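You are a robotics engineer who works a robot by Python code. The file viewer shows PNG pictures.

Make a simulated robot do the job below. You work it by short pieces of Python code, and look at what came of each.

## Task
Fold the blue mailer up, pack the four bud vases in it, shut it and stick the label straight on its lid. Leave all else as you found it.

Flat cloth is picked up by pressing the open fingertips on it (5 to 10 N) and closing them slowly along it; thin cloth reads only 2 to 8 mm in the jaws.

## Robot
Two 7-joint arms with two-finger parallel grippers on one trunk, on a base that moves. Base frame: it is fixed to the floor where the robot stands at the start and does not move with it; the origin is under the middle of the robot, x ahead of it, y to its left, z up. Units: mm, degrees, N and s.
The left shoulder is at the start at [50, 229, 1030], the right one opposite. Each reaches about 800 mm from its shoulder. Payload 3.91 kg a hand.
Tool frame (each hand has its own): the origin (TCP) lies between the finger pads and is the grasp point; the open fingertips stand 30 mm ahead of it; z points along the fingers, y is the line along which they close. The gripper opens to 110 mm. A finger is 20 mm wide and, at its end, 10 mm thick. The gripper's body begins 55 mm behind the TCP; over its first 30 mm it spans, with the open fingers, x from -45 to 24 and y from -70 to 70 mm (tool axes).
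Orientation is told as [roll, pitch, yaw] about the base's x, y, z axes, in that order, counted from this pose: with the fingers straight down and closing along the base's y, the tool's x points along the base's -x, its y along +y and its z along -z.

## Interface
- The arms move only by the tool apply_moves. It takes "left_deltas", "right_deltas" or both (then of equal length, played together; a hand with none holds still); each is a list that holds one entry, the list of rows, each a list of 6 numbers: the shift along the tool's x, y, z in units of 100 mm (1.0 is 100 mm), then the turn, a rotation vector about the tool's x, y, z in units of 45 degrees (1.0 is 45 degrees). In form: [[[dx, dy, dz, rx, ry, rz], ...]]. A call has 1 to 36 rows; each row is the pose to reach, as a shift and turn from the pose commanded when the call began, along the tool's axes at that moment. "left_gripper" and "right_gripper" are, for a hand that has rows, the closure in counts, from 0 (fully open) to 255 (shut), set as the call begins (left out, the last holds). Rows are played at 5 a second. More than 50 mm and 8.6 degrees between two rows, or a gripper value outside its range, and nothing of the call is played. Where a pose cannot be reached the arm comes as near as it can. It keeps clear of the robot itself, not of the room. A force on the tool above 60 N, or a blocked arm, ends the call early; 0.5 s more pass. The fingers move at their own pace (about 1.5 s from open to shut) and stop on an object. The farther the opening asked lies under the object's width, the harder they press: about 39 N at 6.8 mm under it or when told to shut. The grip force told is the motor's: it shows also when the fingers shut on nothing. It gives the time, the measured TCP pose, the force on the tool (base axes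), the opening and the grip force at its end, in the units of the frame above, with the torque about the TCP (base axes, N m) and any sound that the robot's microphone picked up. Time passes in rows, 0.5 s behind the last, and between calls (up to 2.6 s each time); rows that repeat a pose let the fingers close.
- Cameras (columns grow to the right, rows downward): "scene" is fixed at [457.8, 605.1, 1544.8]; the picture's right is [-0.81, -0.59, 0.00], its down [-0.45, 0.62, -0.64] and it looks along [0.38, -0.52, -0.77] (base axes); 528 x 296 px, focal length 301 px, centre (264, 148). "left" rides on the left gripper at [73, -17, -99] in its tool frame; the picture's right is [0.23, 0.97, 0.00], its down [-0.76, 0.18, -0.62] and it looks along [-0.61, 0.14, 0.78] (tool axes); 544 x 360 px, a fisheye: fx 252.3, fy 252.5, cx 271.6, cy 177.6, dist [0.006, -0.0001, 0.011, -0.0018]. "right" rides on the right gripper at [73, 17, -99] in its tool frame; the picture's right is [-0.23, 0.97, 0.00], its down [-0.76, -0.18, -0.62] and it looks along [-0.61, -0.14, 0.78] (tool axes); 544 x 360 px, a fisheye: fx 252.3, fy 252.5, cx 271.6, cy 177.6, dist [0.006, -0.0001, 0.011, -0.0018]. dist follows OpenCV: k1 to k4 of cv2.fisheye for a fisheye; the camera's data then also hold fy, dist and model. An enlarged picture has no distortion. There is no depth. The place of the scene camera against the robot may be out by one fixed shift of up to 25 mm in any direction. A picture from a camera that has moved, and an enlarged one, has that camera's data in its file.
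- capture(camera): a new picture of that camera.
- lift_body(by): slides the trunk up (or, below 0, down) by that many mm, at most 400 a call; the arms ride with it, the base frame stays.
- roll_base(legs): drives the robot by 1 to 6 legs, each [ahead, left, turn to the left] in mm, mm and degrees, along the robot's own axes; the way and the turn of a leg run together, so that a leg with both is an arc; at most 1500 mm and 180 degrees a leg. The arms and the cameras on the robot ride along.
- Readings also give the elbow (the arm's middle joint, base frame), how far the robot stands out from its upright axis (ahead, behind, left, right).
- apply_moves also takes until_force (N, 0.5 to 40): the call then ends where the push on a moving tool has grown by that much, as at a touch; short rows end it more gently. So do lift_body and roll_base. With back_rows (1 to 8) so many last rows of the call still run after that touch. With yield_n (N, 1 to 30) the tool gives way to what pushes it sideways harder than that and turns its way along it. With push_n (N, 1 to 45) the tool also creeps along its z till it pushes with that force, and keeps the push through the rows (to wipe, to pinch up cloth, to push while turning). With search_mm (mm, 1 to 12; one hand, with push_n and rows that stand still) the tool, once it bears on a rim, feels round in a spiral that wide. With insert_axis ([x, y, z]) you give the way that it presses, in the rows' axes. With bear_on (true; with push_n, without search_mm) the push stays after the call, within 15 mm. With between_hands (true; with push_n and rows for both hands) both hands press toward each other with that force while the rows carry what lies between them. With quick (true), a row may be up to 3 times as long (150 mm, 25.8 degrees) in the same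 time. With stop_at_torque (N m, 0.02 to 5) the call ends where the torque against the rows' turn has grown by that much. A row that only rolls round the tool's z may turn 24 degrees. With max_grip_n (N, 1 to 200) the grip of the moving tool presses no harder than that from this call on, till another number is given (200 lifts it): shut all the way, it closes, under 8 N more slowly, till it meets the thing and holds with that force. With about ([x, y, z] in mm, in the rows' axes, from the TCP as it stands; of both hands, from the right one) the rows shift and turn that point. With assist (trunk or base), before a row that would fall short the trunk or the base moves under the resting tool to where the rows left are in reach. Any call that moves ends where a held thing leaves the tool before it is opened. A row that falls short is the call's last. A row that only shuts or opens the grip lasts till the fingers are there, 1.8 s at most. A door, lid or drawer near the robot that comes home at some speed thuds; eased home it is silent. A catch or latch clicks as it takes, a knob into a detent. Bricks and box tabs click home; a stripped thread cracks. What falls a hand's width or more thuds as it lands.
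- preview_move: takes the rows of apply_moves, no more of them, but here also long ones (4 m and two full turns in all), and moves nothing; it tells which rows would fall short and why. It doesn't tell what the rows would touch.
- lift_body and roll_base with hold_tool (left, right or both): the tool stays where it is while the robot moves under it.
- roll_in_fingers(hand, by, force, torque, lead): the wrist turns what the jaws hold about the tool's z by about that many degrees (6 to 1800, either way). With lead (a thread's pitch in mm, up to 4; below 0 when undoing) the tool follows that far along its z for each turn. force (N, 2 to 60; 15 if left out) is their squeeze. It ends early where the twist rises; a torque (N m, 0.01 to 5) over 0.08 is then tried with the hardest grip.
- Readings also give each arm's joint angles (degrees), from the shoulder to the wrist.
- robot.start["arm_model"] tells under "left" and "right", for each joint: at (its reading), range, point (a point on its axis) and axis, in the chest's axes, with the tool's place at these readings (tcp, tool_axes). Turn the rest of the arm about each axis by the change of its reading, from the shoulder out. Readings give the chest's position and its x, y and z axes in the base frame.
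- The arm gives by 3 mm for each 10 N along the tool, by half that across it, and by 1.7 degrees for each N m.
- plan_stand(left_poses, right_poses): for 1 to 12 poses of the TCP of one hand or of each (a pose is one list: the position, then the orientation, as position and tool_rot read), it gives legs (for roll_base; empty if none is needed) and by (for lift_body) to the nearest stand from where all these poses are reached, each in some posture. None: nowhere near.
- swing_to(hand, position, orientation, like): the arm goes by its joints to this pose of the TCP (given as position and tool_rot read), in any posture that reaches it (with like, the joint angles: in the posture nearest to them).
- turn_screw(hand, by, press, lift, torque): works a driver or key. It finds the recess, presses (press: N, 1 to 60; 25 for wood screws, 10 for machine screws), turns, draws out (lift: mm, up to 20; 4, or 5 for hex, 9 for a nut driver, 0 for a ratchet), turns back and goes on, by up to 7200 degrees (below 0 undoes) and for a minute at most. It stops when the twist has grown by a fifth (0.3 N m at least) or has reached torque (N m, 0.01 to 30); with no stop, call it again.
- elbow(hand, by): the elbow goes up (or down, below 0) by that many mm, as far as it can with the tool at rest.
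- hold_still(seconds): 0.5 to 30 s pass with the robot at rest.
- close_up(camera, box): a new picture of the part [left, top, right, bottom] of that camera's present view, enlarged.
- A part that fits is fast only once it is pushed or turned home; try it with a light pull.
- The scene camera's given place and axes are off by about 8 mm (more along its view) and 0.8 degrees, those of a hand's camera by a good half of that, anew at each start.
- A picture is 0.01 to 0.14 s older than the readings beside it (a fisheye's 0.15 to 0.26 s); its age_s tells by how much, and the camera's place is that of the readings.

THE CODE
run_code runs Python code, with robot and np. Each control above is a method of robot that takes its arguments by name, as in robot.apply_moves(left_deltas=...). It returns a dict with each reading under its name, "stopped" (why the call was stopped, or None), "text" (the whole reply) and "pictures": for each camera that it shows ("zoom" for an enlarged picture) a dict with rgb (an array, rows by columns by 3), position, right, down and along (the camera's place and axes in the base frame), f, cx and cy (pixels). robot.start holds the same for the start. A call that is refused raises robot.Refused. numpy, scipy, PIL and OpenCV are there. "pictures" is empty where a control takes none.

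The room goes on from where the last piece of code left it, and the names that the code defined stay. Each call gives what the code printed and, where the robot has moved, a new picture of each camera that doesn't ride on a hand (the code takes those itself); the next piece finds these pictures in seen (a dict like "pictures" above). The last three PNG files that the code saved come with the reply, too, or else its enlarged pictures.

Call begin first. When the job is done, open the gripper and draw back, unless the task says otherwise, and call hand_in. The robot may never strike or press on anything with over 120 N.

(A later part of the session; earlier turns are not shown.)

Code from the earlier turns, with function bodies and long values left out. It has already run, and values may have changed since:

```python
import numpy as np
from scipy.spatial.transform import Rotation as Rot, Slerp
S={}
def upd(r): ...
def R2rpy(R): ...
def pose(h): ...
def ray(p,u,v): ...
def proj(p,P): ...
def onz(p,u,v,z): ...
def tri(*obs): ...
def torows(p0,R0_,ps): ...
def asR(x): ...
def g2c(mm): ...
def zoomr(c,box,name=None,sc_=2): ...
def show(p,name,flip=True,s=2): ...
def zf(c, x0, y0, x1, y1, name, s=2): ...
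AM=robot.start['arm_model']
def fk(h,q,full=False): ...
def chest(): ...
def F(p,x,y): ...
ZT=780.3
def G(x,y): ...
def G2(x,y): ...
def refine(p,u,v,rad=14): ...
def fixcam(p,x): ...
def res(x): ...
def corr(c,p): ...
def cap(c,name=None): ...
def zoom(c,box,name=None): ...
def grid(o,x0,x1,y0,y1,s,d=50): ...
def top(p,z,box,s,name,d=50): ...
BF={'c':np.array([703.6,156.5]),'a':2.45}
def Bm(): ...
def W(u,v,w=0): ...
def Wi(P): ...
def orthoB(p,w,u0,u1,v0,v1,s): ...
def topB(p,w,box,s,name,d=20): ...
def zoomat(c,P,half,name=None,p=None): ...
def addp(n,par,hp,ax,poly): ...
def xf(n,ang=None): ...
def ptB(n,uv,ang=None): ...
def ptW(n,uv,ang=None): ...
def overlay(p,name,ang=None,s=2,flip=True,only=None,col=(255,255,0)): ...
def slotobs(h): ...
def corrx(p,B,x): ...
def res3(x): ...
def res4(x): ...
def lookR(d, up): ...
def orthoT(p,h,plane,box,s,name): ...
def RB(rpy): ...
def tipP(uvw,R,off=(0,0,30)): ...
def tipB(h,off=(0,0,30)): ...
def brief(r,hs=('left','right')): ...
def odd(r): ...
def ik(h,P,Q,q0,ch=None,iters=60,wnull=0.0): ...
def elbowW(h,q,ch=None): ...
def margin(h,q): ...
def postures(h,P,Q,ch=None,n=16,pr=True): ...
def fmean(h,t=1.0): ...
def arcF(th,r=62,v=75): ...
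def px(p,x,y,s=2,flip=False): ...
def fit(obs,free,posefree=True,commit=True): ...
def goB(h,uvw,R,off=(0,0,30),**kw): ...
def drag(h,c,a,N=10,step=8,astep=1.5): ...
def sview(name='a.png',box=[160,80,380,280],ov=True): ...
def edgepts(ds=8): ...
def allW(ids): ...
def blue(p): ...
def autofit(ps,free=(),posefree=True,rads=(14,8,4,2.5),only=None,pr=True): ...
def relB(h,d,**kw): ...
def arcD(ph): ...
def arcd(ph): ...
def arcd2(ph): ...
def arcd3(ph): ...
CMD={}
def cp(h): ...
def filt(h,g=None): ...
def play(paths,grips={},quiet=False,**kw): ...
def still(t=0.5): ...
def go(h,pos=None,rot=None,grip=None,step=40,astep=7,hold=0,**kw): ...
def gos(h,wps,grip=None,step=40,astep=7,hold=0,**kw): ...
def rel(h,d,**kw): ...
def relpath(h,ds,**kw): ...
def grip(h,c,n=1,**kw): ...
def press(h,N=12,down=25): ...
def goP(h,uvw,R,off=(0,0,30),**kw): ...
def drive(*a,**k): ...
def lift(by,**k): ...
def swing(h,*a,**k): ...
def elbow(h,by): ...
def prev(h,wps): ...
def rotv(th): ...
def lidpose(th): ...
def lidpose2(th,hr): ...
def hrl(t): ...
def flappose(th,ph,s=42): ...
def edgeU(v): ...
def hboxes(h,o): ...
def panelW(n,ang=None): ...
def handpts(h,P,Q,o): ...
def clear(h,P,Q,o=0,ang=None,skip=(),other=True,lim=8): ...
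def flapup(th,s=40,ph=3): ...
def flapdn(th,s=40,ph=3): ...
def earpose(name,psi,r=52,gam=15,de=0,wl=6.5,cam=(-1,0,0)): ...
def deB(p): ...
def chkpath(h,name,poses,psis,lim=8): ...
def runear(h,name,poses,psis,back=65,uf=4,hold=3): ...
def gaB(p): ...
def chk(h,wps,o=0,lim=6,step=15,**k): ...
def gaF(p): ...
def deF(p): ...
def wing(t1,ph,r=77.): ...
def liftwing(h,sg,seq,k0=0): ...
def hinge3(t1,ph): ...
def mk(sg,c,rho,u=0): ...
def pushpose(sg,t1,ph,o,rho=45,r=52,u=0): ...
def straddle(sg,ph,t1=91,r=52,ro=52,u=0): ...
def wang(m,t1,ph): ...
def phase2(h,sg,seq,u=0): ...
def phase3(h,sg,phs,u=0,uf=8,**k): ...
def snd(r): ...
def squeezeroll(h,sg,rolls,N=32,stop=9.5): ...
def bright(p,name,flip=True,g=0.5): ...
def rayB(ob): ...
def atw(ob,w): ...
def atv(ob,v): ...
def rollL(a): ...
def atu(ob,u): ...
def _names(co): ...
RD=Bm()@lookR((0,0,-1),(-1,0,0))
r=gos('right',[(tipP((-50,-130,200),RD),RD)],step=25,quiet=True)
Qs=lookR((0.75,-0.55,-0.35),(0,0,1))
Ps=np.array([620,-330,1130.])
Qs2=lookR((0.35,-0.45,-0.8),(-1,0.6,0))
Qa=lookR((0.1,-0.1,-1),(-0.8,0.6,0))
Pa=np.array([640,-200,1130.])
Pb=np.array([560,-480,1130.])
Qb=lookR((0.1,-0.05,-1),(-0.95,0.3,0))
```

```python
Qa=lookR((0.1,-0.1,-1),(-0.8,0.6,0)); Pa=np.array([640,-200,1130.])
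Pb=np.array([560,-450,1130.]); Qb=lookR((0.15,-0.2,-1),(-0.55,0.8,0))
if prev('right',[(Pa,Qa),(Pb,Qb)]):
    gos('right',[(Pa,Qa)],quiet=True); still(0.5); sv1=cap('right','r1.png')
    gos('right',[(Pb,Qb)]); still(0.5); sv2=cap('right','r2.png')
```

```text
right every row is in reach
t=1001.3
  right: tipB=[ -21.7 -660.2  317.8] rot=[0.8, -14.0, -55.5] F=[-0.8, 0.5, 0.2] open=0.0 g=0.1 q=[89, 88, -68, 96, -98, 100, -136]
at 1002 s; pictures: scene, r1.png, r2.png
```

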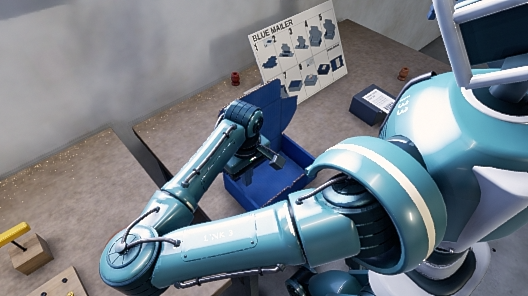

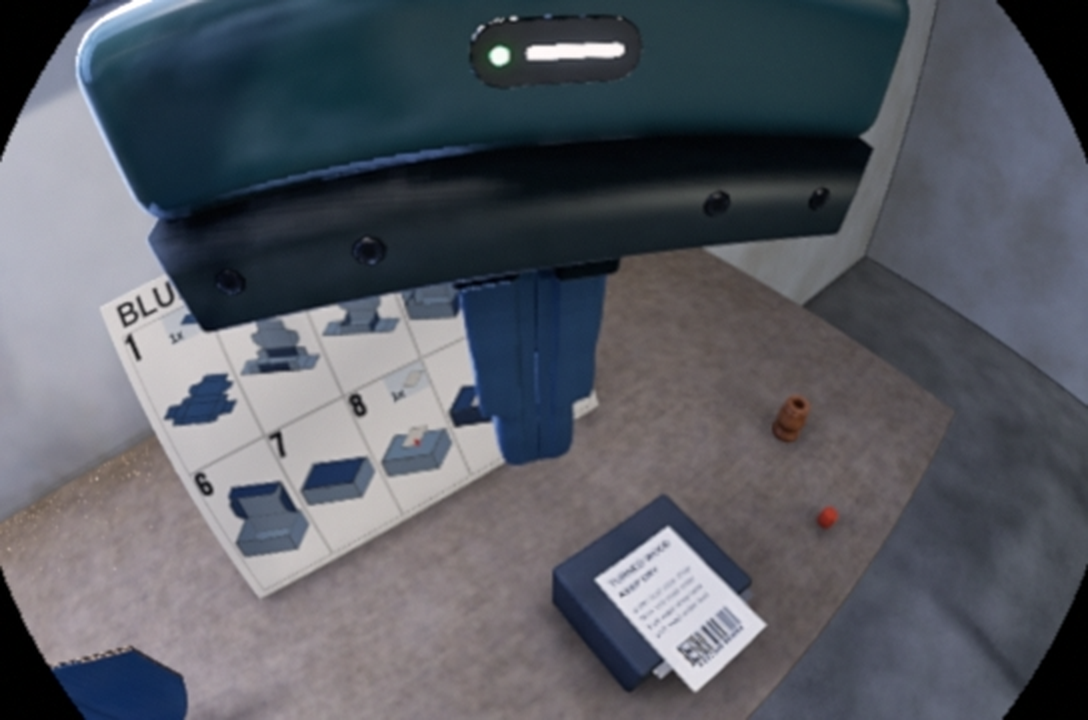

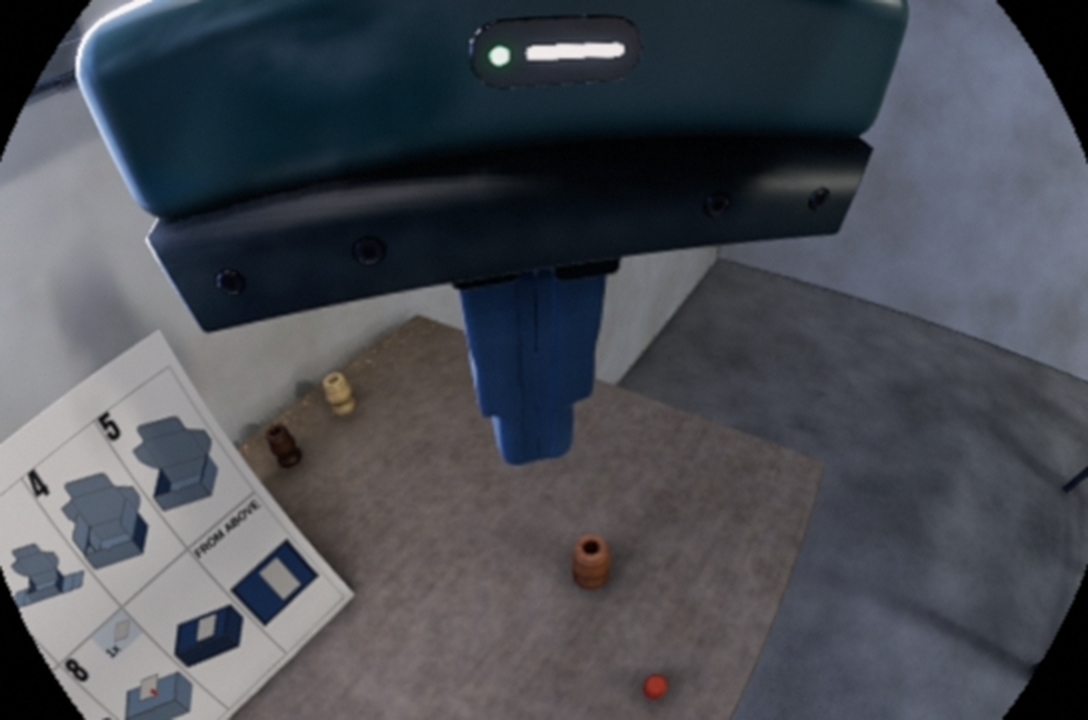

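```python
for n,xy in dict(cornerFR=(824,460),cornerBR=(418,316),front=(733,718),cardBR=(353,595),brown=(591,575),dark=(290,458),yellow=(344,406),bead=(655,690)).items():
    print(n,onz(*px(sv2,*xy,2,True),ZT))
print('floor corner',onz(*px(sv2,720,260,2,True),0),onz(*px(sv2,1080,380,2,True),0),onz(*px(sv2,625,380,2,True),0))
print('brown top',tri(px(sv1,798,403,2,True),px(sv2,592,546,2,True)))
zA=zf('right',250,350,390,490,'z1.png'); zB=zf('right',530,510,710,710,'z2.png')
zS=zoom('scene',[205,55,275,105],'z3.png')
```

```text
cornerFR [ 361.44 -791.31  780.3 ]
cornerBR [ 990.73 -915.39  780.3 ]
front [ 424.74 -479.22  780.3 ]
cardBR [ 783.72 -468.83  780.3 ]
brown [ 581.49 -578.13  780.3 ]
dark [ 977.15 -583.83  780.3 ]
yellow [ 968.18 -690.84  780.3 ]
bead [ 494.22 -487.63  780.3 ]
floor corner [  586.   -2904.47     0.  ] [-1514.38 -2478.74     0.  ] [  834.23 -1768.93     0.  ]
brown top (array([ 583.99, -584.23,  824.05]), [0.8, 0.8])
at 1002 s; pictures: z1.png, z2.png, z3.png
```

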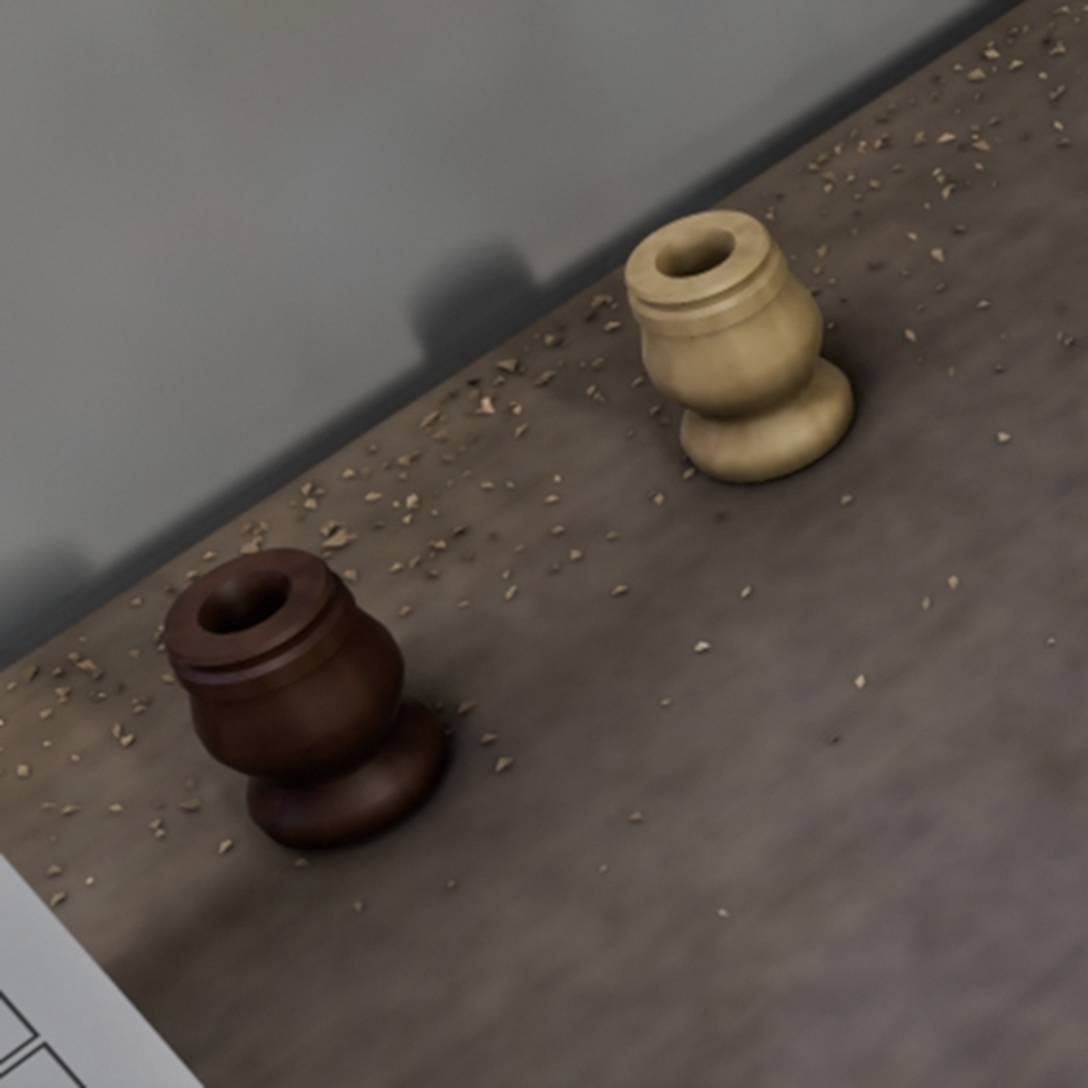

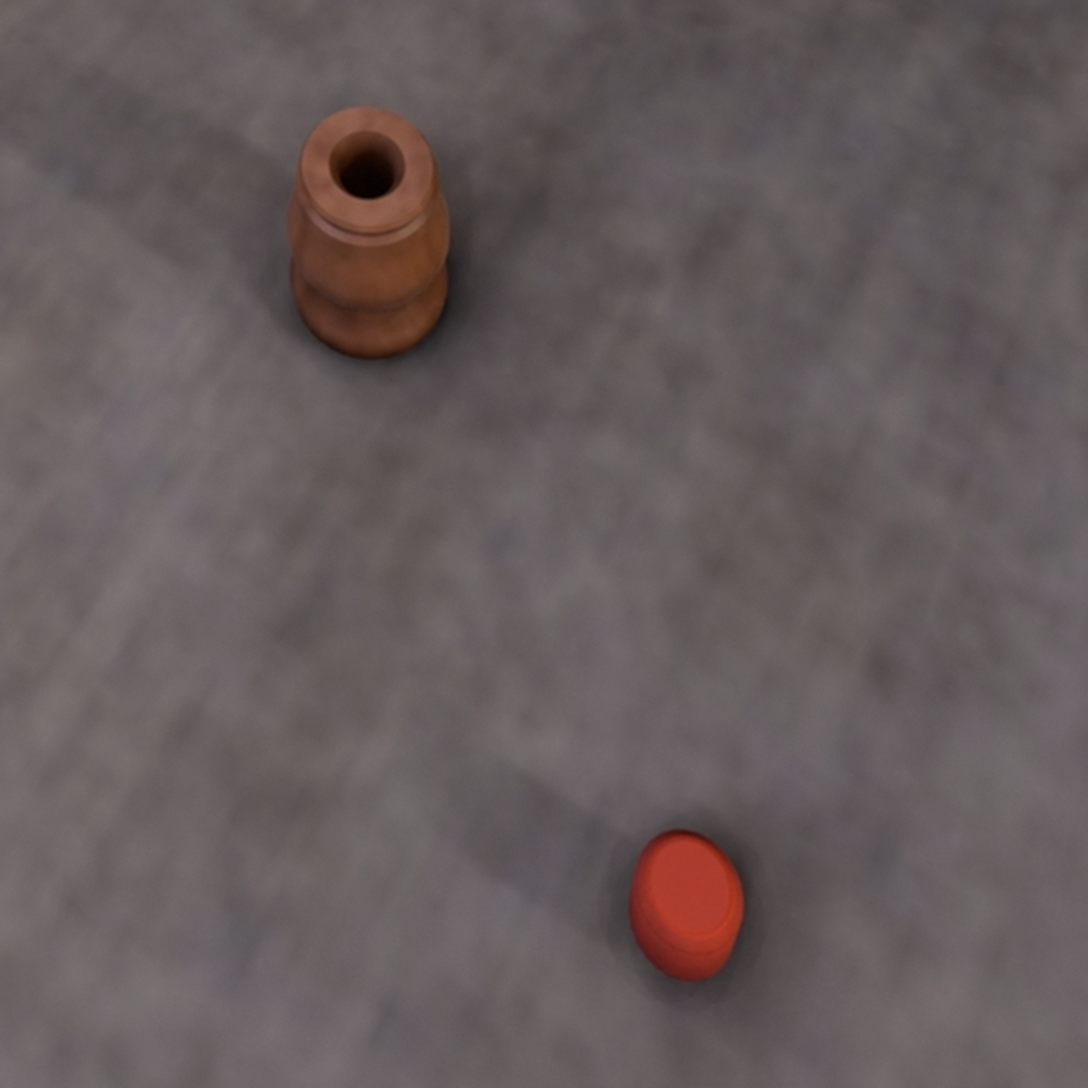

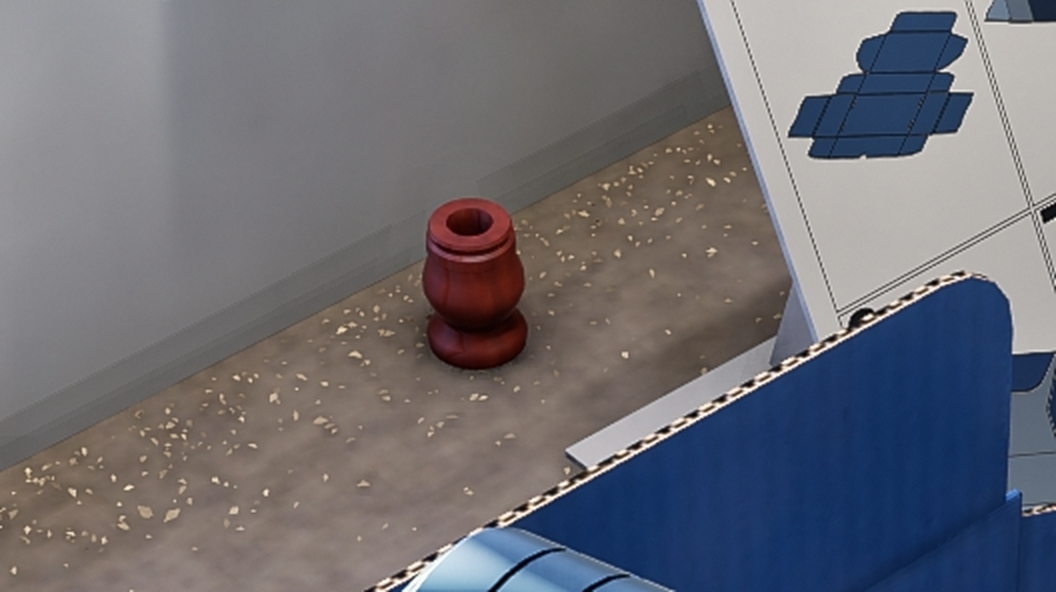

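```python
print(robot.start['text'])
TN=np.array([np.cos(np.radians(-13.8)),np.sin(np.radians(-13.8)),0]); TL=np.array([-TN[1],TN[0],0]); TO=np.array([510,-6,0.])
def T(d,s,z=0): return TO+TN*d+TL*s+np.array([0,0,z])
def Ti(P): P=np.r_[P,0][:3]; return np.array([(P-TO)@TN,(P-TO)@TL,P[2]])
def Td(d,s,z): return TN*d+TL*s+np.array([0,0,z])
print('red',Ti(onz(*px(zS,477,340,2),ZT+4)),Ti(onz(*px(zS,469,219,2),ZT+48)))
for n,P in dict(dark=(977,-584),yellow=(968,-691),brown=(584,-584),bead=(494,-488),FR=(361,-791),BR=(991,-915),base=(339,186)).items(): print(n,Ti(np.array(P,float)))
for nm,P in dict(red=T(621,30,815),dark=T(591,-450,815)).items():
    for hh in ('left','right'):
        for th in (0,45):
            Q=lookR(Td(np.sin(np.radians(th)),0,-np.cos(np.radians(th))),Td(1,0,1) if th else Td(-1,0,0))
            r=robot.plan_stand(**{hh+'_poses':[[float(x) for x in np.r_[P,R2rpy(Q)]]]}); print(nm,hh,th,r['text'][:200] if r else r)
```

```text
clock: 0.0
left_position: [430.8, 337.0, 930.8]
left_tool_rot: [0.0, -0.1, -0.1]
left_force: [0.5, 0.1, -0.3]
left_ft_torque: [-0.01, -0.01, 0.01]
left_opening: 109.7
left_grasp_force: 0.0
left_joint angles: [72.7, 61.3, -50.7, 104.2, 87.5, -115.2, 39.5]
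left_elbow: [209.7, 491.2, 995.6]
right_position: [406.5, -89.6, 991.0]
right_tool_rot: [-0.1, 0.0, 0.0]
right_force: [0.6, -0.6, 0.6]
right_ft_torque: [-0.01, -0.01, -0.05]
right_opening: 110.2
right_grasp_force: 0.0
right_joint angles: [92.4, 26.5, -64.6, 102.9, -81.3, 115.2, -101.2]
right_elbow: [334.3, -353.9, 1054.0]
trunk travel left (down, up): [-250.0, 253.0]
robot x, y, heading: [-2.1, 3.4, 0.2]
stands out: [479.0, 295.0, 565.0, 418.0]
chest position: [0.3, -1.0, 1030.9]
chest axes: [[1.0, 0.0, 0.0], [0.0, 1.0, 0.0], [0.0, 0.0, 1.0]]
red [623.5  30.2 784.3] [630.45  25.06 828.3 ]
dark [ 591.39 -449.92    0.  ]
yellow [ 608.17 -555.98    0.  ]
brown [ 209.74 -543.66    0.  ]
bead [  99.43 -471.9     0.  ]
FR [  42.55 -797.88    0.  ]
BR [ 683.94 -768.03    0.  ]
base [-211.86  145.67    0.  ]
red left 0 legs: None
by: None
red left 45 legs: [[0.0, -75.0, 0.0], [0.0, 0.0, -60.0]]
by: -200.0
red right 0 legs: None
by: None
red right 45 legs: [[0.0, 0.0, 60.0]]
by: -200.0
dark left 0 legs: [[675.0, -1200.0, 0.0]]
by: 0.0
dark left 45 legs: [[75.0, -600.0, 0.0], [0.0, 0.0, -30.0]]
by: -200.0
dark right 0 legs: [[75.0, -525.0, 0.0], [0.0, 0.0, 60.0]]
by: -300.0
dark right 45 legs: [[75.0, -375.0, 0.0], [0.0, 0.0, 30.0]]
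by: -100.0
at 1002 s; pictures: scene
```

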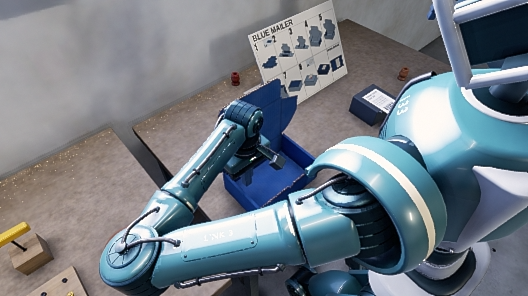

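```python
Pc=np.array([400,-520,1100.]); 
ws=[(Pc,lookR((0,0,-1),(-0.9,0.4,0))),(Pc,lookR((0,0,-1),(-0.9,-0.4,0))),(Pc,lookR((0,0,-1),(0.0,-1,0))),(Pc,lookR((0,0.15,-1),(0.0,-1,0)))]
ws[0]=(np.array([480,-480,1110.]),ws[0][1])
if prev('right',ws):
    gos('right',ws,grip=0); still(0.5); sv3=cap('right','r1.png')
```

```text
right right hand would fall short: row 1, 2, 3, 4 (row 1: joint 7 at its end (1 is at the shoulder); short by 14.0 mm and 6.0 degrees; another posture of the arm reaches the last pose; with assist the robot looks for a place from which the rows are in reach)
at 1002 s; pictures: scene
```

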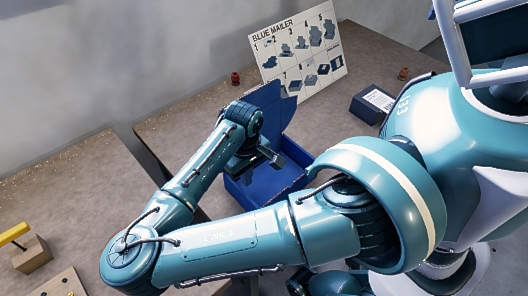

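```python
ws=[(np.array([500,-480,1110.]),lookR((0,0,-1),(0.3,0.95,0))),(np.array([450,-500,1100.]),lookR((0,0,-1),(1,0,0))),(Pc,lookR((0,0,-1),(0.0,-1,0))),(Pc,lookR((0,0.1,-1),(0.0,-1,0)))]
if prev('right',ws):
    gos('right',ws,grip=0); still(0.5); sv3=cap('right'); show(sv3,'r1.png',flip=False)
```

```text
right right hand would fall short: row 3, 4 (row 3: joint 7 at its end (1 is at the shoulder); short by 27.0 mm and 130.0 degrees; another posture of the arm reaches the last pose; with assist the robot looks for a place from which the rows are in reach)
at 1002 s; pictures: scene
```

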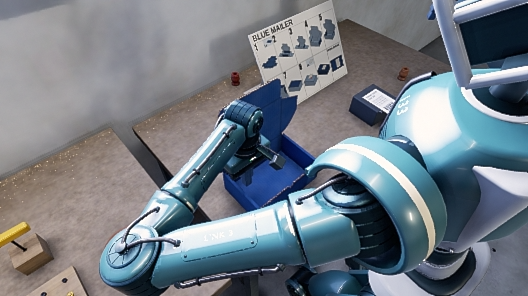

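```python
if prev('right',ws[:2]):
    gos('right',ws[:2],grip=0)
    if prev('right',ws[2:]):
        gos('right',ws[2:]); still(0.5); sv3=cap('right'); show(sv3,'r1.png',flip=False)
```

```text
right every row is in reach
t=1006.0
  right: tipB=[-121.8 -723.9  289.5] rot=[0.0, 0.2, 179.9] F=[-0.1, 1.1, -0.4] open=110.0 g=0.0 q=[84, 97, -67, 84, -91, 107, -30]
right every row is in reach
t=1009.8
  right: tipB=[-168.  -752.5  288.9] rot=[0.0, -5.3, 90.0] F=[0.6, 0.0, -0.3] open=110.0 g=0.1 q=[80, 100, -64, 76, -88, 110, 50]
at 1010 s; pictures: scene, r1.png
```

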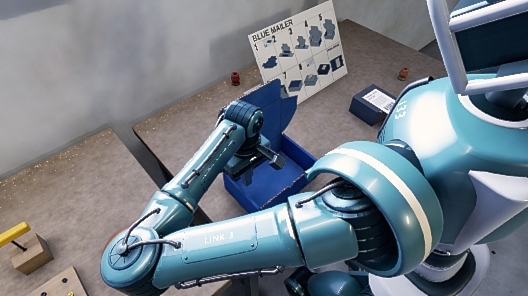

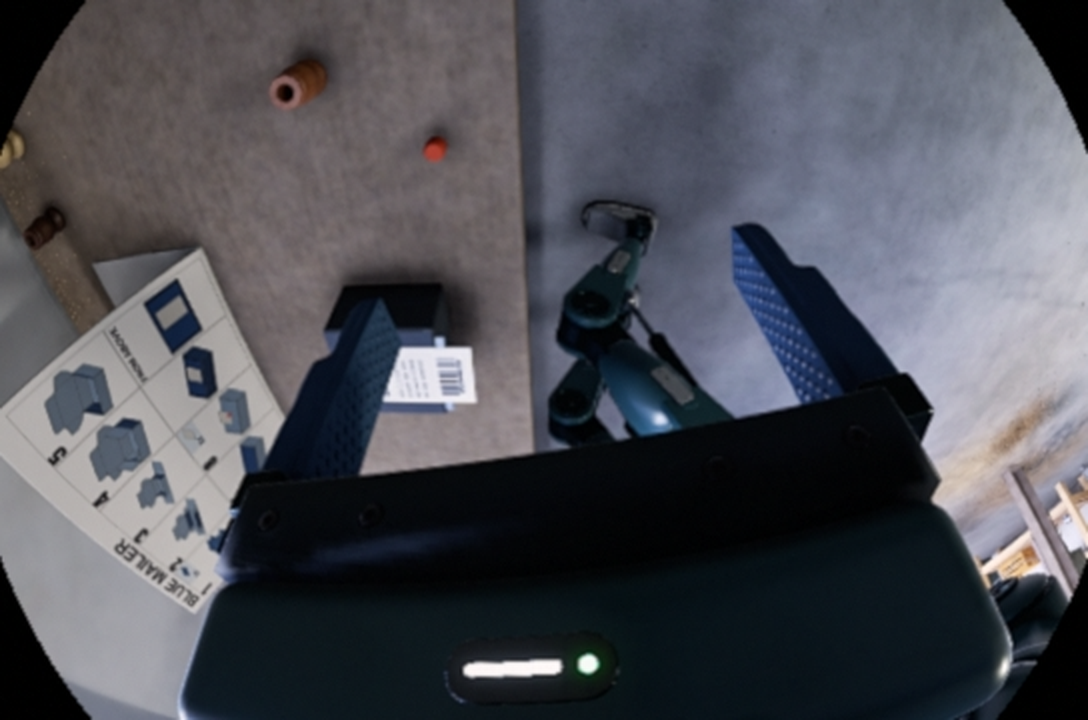

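```python
ws=[(np.array([330,-480,1020.]),lookR((0.1,0.25,-1),(-0.0,-1,0)))]
ws2=[(np.array([330,-480,1020.]),lookR((0.1,0.7,-1),(-0.0,-1,0)))]
if prev('right',ws+ws2): gos('right',ws+ws2)
elif prev('right',ws): gos('right',ws)
still(0.5); sv4=cap('right'); bright(sv4,'r1.png',flip=True,g=0.7)
for xy in [(513,0),(522,200),(532,450)]: print('edge',Ti(onz(*px(sv3,*xy),ZT)))
print('brown',tri(px(sv1,798,403,2,True),px(sv2,592,546,2,True),px(sv3,286,92)))
```

```text
right every row is in reach
t=1012.0
  right: tipB=[-247.1 -714.9  215. ] rot=[-7.2, -34.6, 93.9] F=[0.2, -0.2, 1.1] open=110.0 g=0.1 q=[76, 105, -85, 63, -60, 111, 32]
edge [  37.76 -587.88  780.3 ]
edge [  31.25 -410.35  780.3 ]
edge [ 22.06 -34.03 780.3 ]
brown (array([ 583.55, -579.  ,  830.18]), [1.4, 1.9, 0.7])
at 1012 s; pictures: scene, r1.png
```

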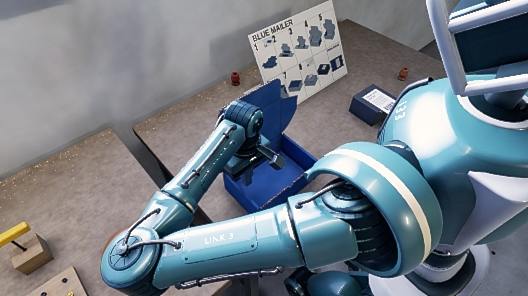

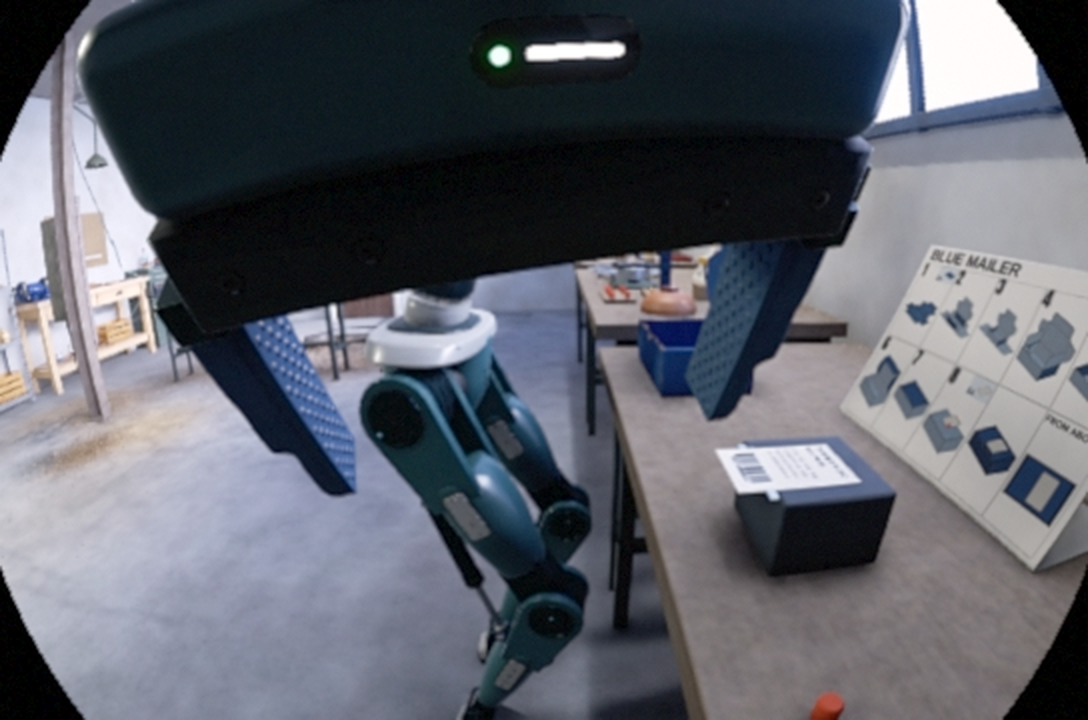

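```python
ws=[(np.array([420,-480,1100.]),lookR((0,0,-1),(0.3,-1,0))),(np.array([500,-430,1110.]),lookR((0,0,-1),(1,0,0)))]
gos('right',ws,quiet=True,grip=g2c(40))
ws=[(np.array([560,-300,1100.]),lookR((0,0,-1),(0,1,0))),(tipP((-25,-170,210),RD),RD)]
if prev('right',ws): gos('right',ws)
gos('left',[(tipP((-60,170,230),RD),RD)],grip=0)
still(0.5); pr_=cap('right'); pl=cap('left'); autofit([pl,pr_],free=(),rads=(6,4,2.5)); overlay(pr_,'r1.png'); print(Ti(W(0,0,0)))
```

```text
right every row is in reach
t=1021.7
  right: tipB=[ -21.4 -168.2  210.8] rot=[-0.2, 0.3, -12.1] F=[0.1, -0.3, 0.4] open=40.9 g=0.0 q=[84, 27, -78, 117, -91, 100, -96]
t=1022.8
  left: tipB=[-58.6 168.2 228.6] rot=[0.2, 0.0, -12.0] F=[-0.5, -0.3, -0.1] open=76.7 g=1.9 q=[70, 75, -57, 139, 97, -103, 68]
fit [723.47 183.76] -11.95 {} n 390 med 0.48
[162.05 235.2  780.3 ]
at 1023 s; pictures: scene, r1.png
```

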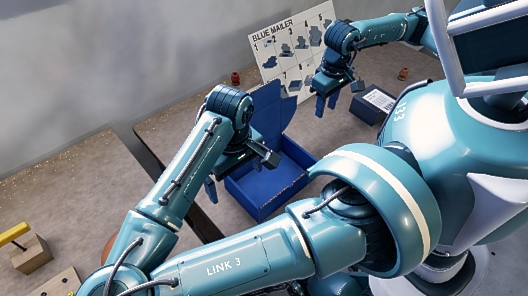

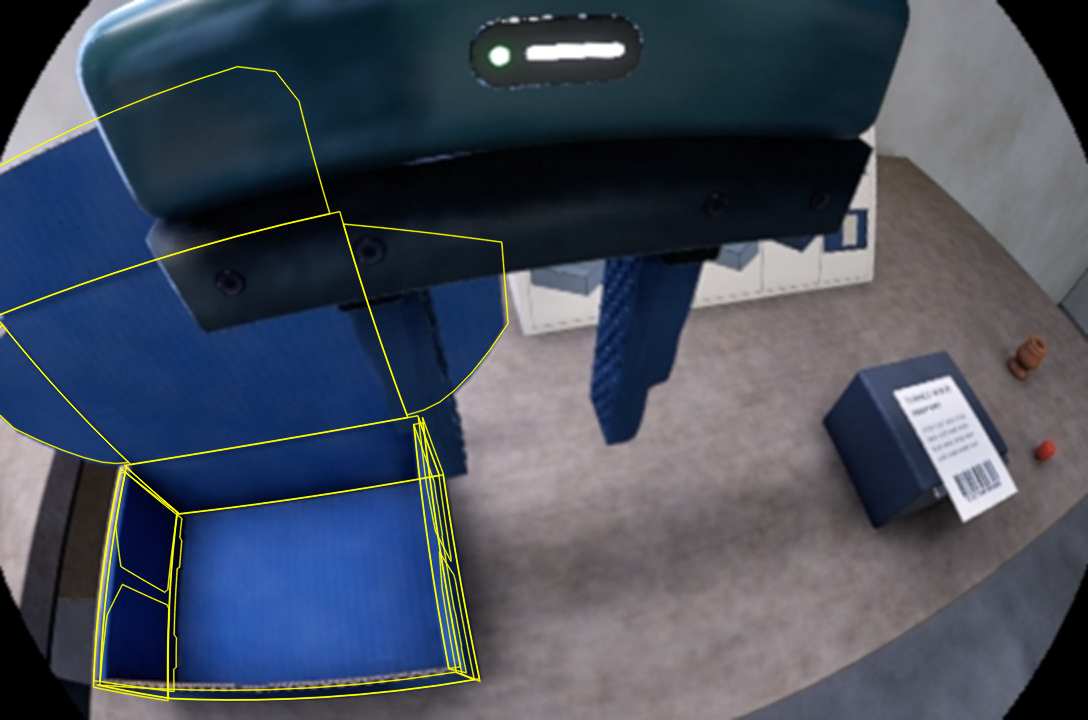

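```python
def RDn(): return Bm()@lookR((0,0,-1),(-1,0,0))
def pinchwall(h,sg,u=-5,w=42,N=18):
    Q=RDn(); ws=[(tipP((u,sg*115.5,105),Q),Q)]; chk(h,ws,36,lim=8)
    gos(h,ws,grip=g2c(36),step=20,quiet=True,hold=1); still(0.5)
    r=gos(h,[(tipP((u,sg*115.5,w),Q),Q)],step=8,until_force=4,quiet=True)
    if r['stopped']: print('stopped on the way down',tipB(h)); return False
    play({h:[cp(h)]*7},{h:255},quiet=True,max_grip_n=N); print('pinch',S[h+'_opening'],S[h+'_grasp_force'],Bm().T@fmean(h,0.5)); return True
def carrybox(h,du,dv,da=0,lift_=4,step=10):
    P,Q=cp(h); c0=W(0,0,0); c1=W(du,dv,0); Rz=Rot.from_euler('z',da,degrees=True).as_matrix(); up=np.array([0,0,lift_])
    P1=c1+Rz@(P-c0)
    r=gos(h,[(P+up,Q),(P1+up,Rz@Q),(P1,Rz@Q)],step=step,astep=2.5,quiet=True,until_force=6); print(r['stopped'],snd(r))
    BF['c']=c1[:2].copy(); BF['a']=BF['a']+da; print(tipB(h),fmean(h,0.5))
def unpinch(h,up=75):
    r=grip(h,g2c(36),4); r=relB(h,(0,0,up),step=15,quiet=True,until_force=4); print(r['stopped'],snd(r))
if pinchwall('right',-1):
    carrybox('right',0,-215); unpinch('right')
    relB('right',(-30,-20,80),quiet=True); still(0.5); pr_=cap('right'); pl=cap('left'); autofit([pl,pr_],free=(),rads=(6,4,2.5)); overlay(pr_,'r1.png'); print(Ti(W(0,0,0)))
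```

```text
right clearance {}
pinch 9.0 23.3 [ 0.1  -0.07  0.16]
None []
[  -5.81 -115.73   42.9 ] [0.16 0.47 2.83]
None []
fit [679.17 -26.8 ] -12.0 {} n 338 med 0.16
[169.25  20.15 780.3 ]
at 1048 s; pictures: scene, r1.png
```

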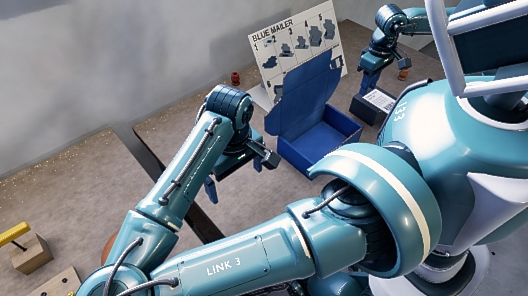

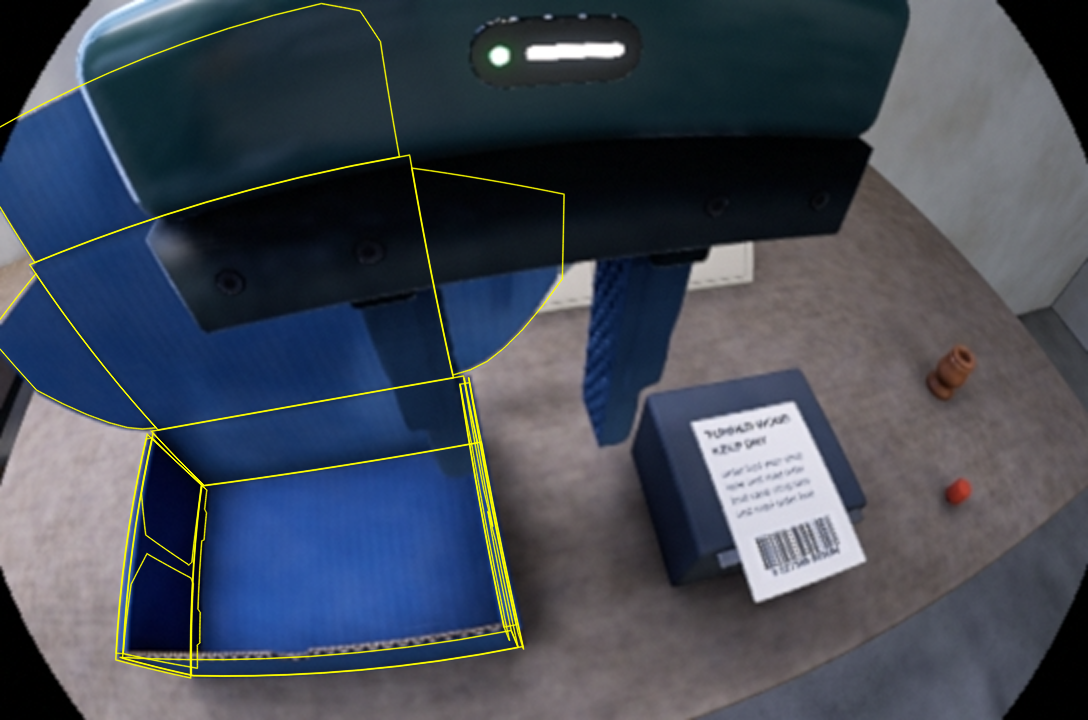

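```python
def chT(d,s,hdT,z):
    return (T(d,s,z),Rot.from_euler('z',hdT-13.8,degrees=True).as_matrix())
def tilted(th,ph,camtop=True):
    t=np.radians(th);p=np.radians(ph); z=Td(np.sin(t)*np.cos(p),-np.sin(t)*np.sin(p),-np.cos(t)); return lookR(z,Td(np.cos(p),-np.sin(p),1) if camtop else -Td(np.cos(p),-np.sin(p),1))
Qg=tilted(45,35); Pg=T(626,28,812)-Qg[:,2]*12
for zc in (1190,1100):
    print(zc); postures('left',Pg,Qg,chT(-215,200,-55,zc))
Q1=tilted(45,15); P1=T(400,260,1000)
print('now'); postures('left',P1,Q1); print('then'); postures('left',P1,Q1,chT(-215,200,-55,1190)); print(S['left_joint angles'])
```

```text
1190
left [58, 51, -80, 39, -104, 21, 17] margin 37 elbow [ 859.  191. 1082.]
left [62, 13, 91, 39, -29, -41, 121] margin 36 elbow [ 758.   62. 1051.]
left [71, 15, 113, 39, 136, 35, -70] margin 28 elbow [ 770.   53. 1085.]
left [61, 51, -88, 39, 81, -19, -162] margin 10 elbow [ 861.  188. 1090.]
left [80, 46, -141, 39, 145, -6, 172] margin 0 elbow [ 858.  149. 1134.]
1100
left [66, 61, -79, 56, -112, 32, 26] margin 52 elbow [ 880.  227. 1035.]
left [82, 8, 109, 56, 131, 45, -70] margin 31 elbow [ 748.   19. 1051.]
left [73, 7, 93, 56, -37, -52, 119] margin 30 elbow [ 738.   24. 1010.]
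left [72, 61, -91, 56, 72, -29, -152] margin 20 elbow [ 882.  224. 1049.]
left [65, 7, 78, 56, 153, 56, -52] margin 11 elbow [736.  37. 976.]
now
left [84, 42, -91, 99, 47, -57, -121] margin 45 elbow [ 747.  500. 1159.]
left [83, 42, -90, 99, -133, 58, 58] margin 31 elbow [ 746.  500. 1156.]
left [35, -19, 8, 99, -9, -88, 161] margin 4 elbow [604. 240. 953.]
then
left [106, -4, 112, 134, -38, -71, 72] margin 10 elbow [ 688.   -5. 1267.]
left [-42, 45, 53, 134, 36, -79, -138] margin 10 elbow [ 749.  481. 1028.]
left [34, 123, -68, 134, 29, -41, -78] margin 10 elbow [ 803.  447. 1323.]
left [104, -4, 111, 134, 142, 72, -106] margin 10 elbow [ 686.   -8. 1259.]
left [-37, 42, 52, 134, -145, 82, 38] margin 10 elbow [ 741.  468. 1007.]
[69.8, 75.3, -57.1, 139.2, 96.7, -102.7, 68.3]
at 1048 s; pictures: none, as the robot has not moved
```

```python
ws=[(T(190,420,1150),RD)]
if prev('left',ws): gos('left',ws,quiet=True)
Q1=tilted(50,5); P1=T(420,380,1160)
qs=postures('left',P1,Q1); postures('left',P1,Q1,chT(-215,200,-55,1190)); print(S['left_joint angles'])
```

```text
left every row is in reach
left [99, 54, -85, 98, -118, 65, 48] margin 46 elbow [ 715.  560. 1221.]
left [101, 54, -87, 98, 62, -64, -132] margin 40 elbow [ 714.  560. 1224.]
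left [-43, 136, 42, 98, -102, 40, 59] margin 11 elbow [ 681.  534. 1346.]
left [61, -19, 27, 98, -21, -100, 151] margin 4 elbow [ 688.  223. 1060.]
left [-45, 50, 93, 127, 55, -97, -150] margin 17 elbow [ 769.  487. 1062.]
left [122, 7, 82, 127, -66, -74, 82] margin 17 elbow [ 726.   56. 1355.]
left [124, 7, 82, 127, 113, 73, -98] margin 17 elbow [ 723.   61. 1363.]
left [-41, 51, 91, 127, -126, 99, 28] margin 16 elbow [ 772.  478. 1053.]
left [93, 135, -71, 127, -113, 71, 44] margin 12 elbow [ 722.  552. 1186.]
[93.3, 63.7, -64.5, 113.0, 103.5, -115.5, 57.8]
at 1050 s; pictures: scene
```

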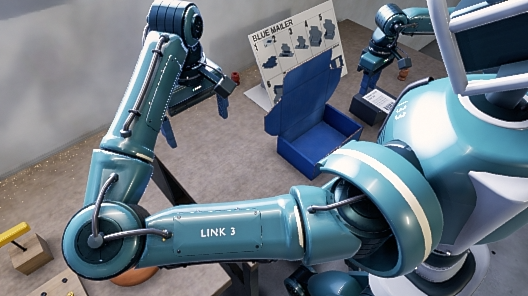

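```python
swing('left',P1,Q1,like=[99,54,-85,98,-118,65,48]); still(0.5)
sv5=cap('left'); show(sv5,'l1.png',flip=False); print(S['left_elbow'],Ti(np.array(S['left_elbow'])))
```

```text
t=1055.3
  left: tipB=[285.1 349.4 360.9] rot=[0.0, 50.1, 161.2] F=[0.4, 1.5, 0.0] open=109.8 g=0.0 q=[98, 54, -84, 98, -118, 66, 47]
[713.9, 557.3, 1215.7] [  63.65  595.68 1215.7 ]
at 1056 s; pictures: scene, l1.png
```

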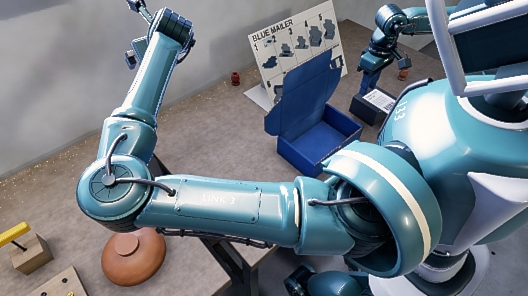

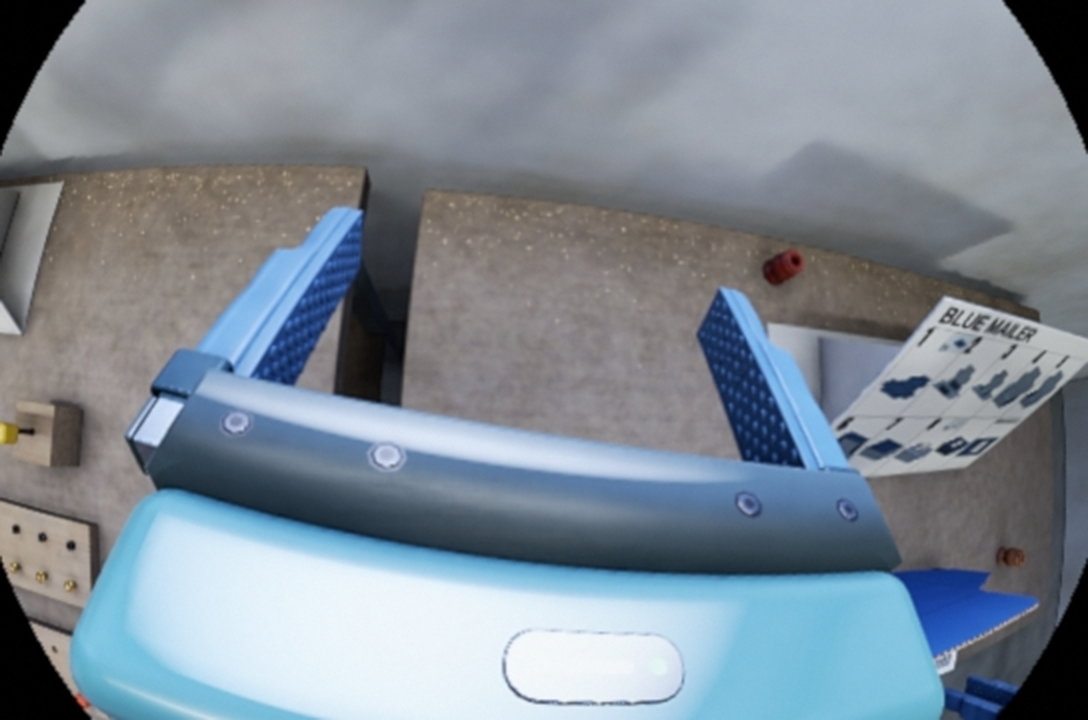

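```python
Q2=tilted(48,22); P2=T(510,200,1120)
if prev('left',[(P2,Q2)]): gos('left',[(P2,Q2)])
still(0.5); sv6=cap('left'); show(sv6,'l1.png',flip=False)
print(Ti(pose('right')[0]))
r=upd(robot.roll_base(legs=[[0,50,0]],hold_tool='left')); CMD.clear(); brief(r); print(Ti(np.r_[S['robot x, y, heading'][:2],0]))
```

```text
left every row is in reach
t=1057.6
  left: tipB=[367.5 158.8 318.2] rot=[-0.2, 47.9, 144.2] F=[-0.6, 0.0, 0.7] open=109.8 g=0.1 q=[93, 21, -82, 62, -112, 55, 28]
[ 137.23 -117.25 1004.7 ]
t=1059.8
  left: tipB=[366.7 157.8 318.8] rot=[-0.3, 47.9, 144.2] F=[-0.2, 0.2, 0.6] open=109.8 g=0.1 q=[93, 14, -83, 58, -115, 56, 32]
  right: tipB=[-32.3 -88.6 195.2] rot=[0.1, 0.0, -11.7] F=[-0.2, -0.1, 0.8] open=35.9 g=0.1 q=[87, 64, -85, 126, -89, 93, -123]
[-205.51  191.09    0.  ]
at 1060 s; pictures: scene, l1.png
```

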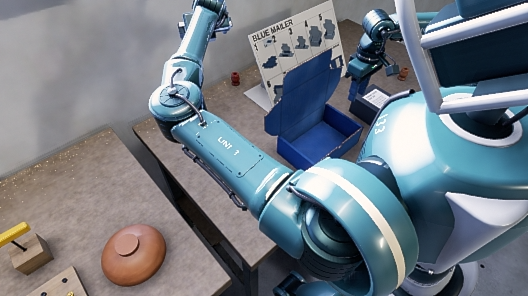

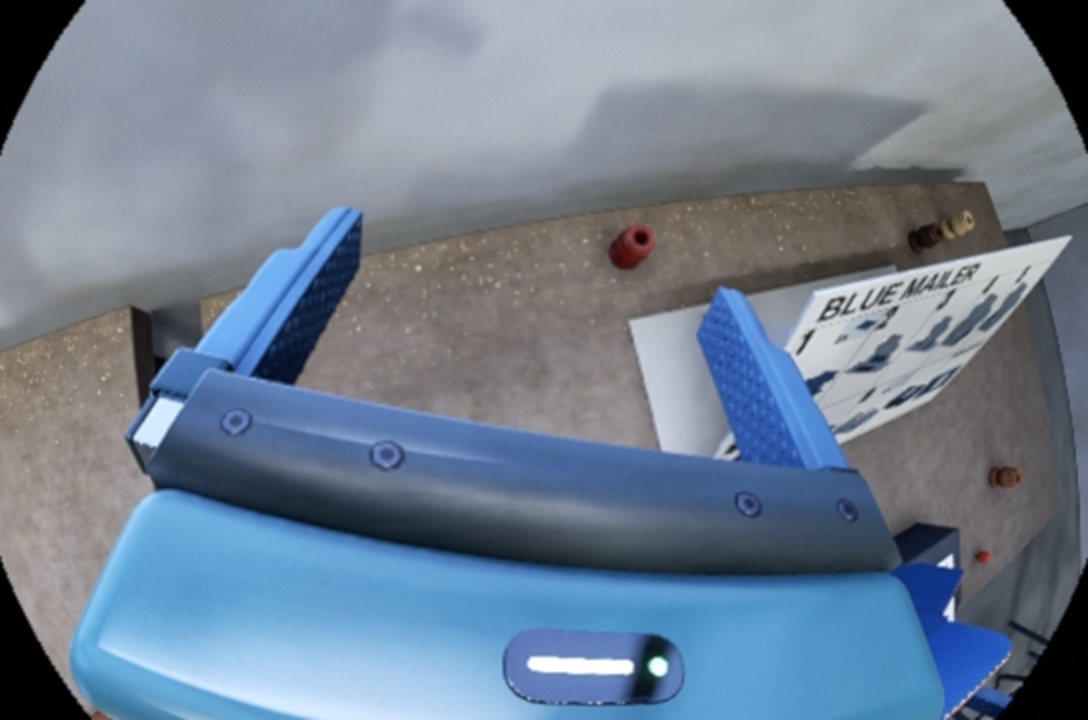

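```python
r=upd(robot.roll_base(legs=[[-8,0,0],[0,0,-50]],hold_tool='left')); CMD.clear(); brief(r); print(Ti(np.r_[S['robot x, y, heading'][:2],0]),S['robot x, y, heading'],Ti(np.array(S['left_elbow'])))
still(0.5)
zR=zoomat('left',T(626,28,805),22); show(zR,'z1.png',flip=False)
print('card top-left',Ti(tri(px(sv5,944,297),px(sv6,815,288))[0]),'foot',Ti(onz(*px(sv6,629,320),ZT+2)),'red top',tri(px(sv5,795,261),px(sv6,641,237),px(zS,469,219)))
print('table back',[Ti(onz(*px(sv6,*xy),ZT)) for xy in [(400,250),(620,212),(800,193)]])
```

```text
t=1066.4 STOP=stopped in leg 2: the robot was blocked (the scanner: something stands in the base's way); the commanded pose 
  left: tipB=[367.7 154.  318. ] rot=[-0.4, 48.0, 143.8] F=[-0.7, 0.4, 0.0] open=109.8 g=0.1 q=[93, 47, -84, 83, -120, 61, 43]
  right: tipB=[-153.  -185.4  194.4] rot=[0.1, 0.1, -31.4] F=[0.1, -0.6, -0.1] open=35.9 g=0.1 q=[87, 64, -85, 126, -89, 93, -123]
  [stops so far] 1
[-215.76  193.42    0.  ] [346.6, 233.3, -36.9] [ 211.07  491.43 1203.1 ]
card top-left [ 519.54   32.48 1038.44] foot [559.19  36.93 782.3 ] red top (array([1125.27, -130.13,  830.38]), [1.3, 2.0, 0.9])
table back [array([667.01, 243.02, 780.3 ]), array([673.94,  15.5 , 780.3 ]), array([ 682.27, -241.41,  780.3 ])]
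at 1067 s; pictures: scene, z1.png
```

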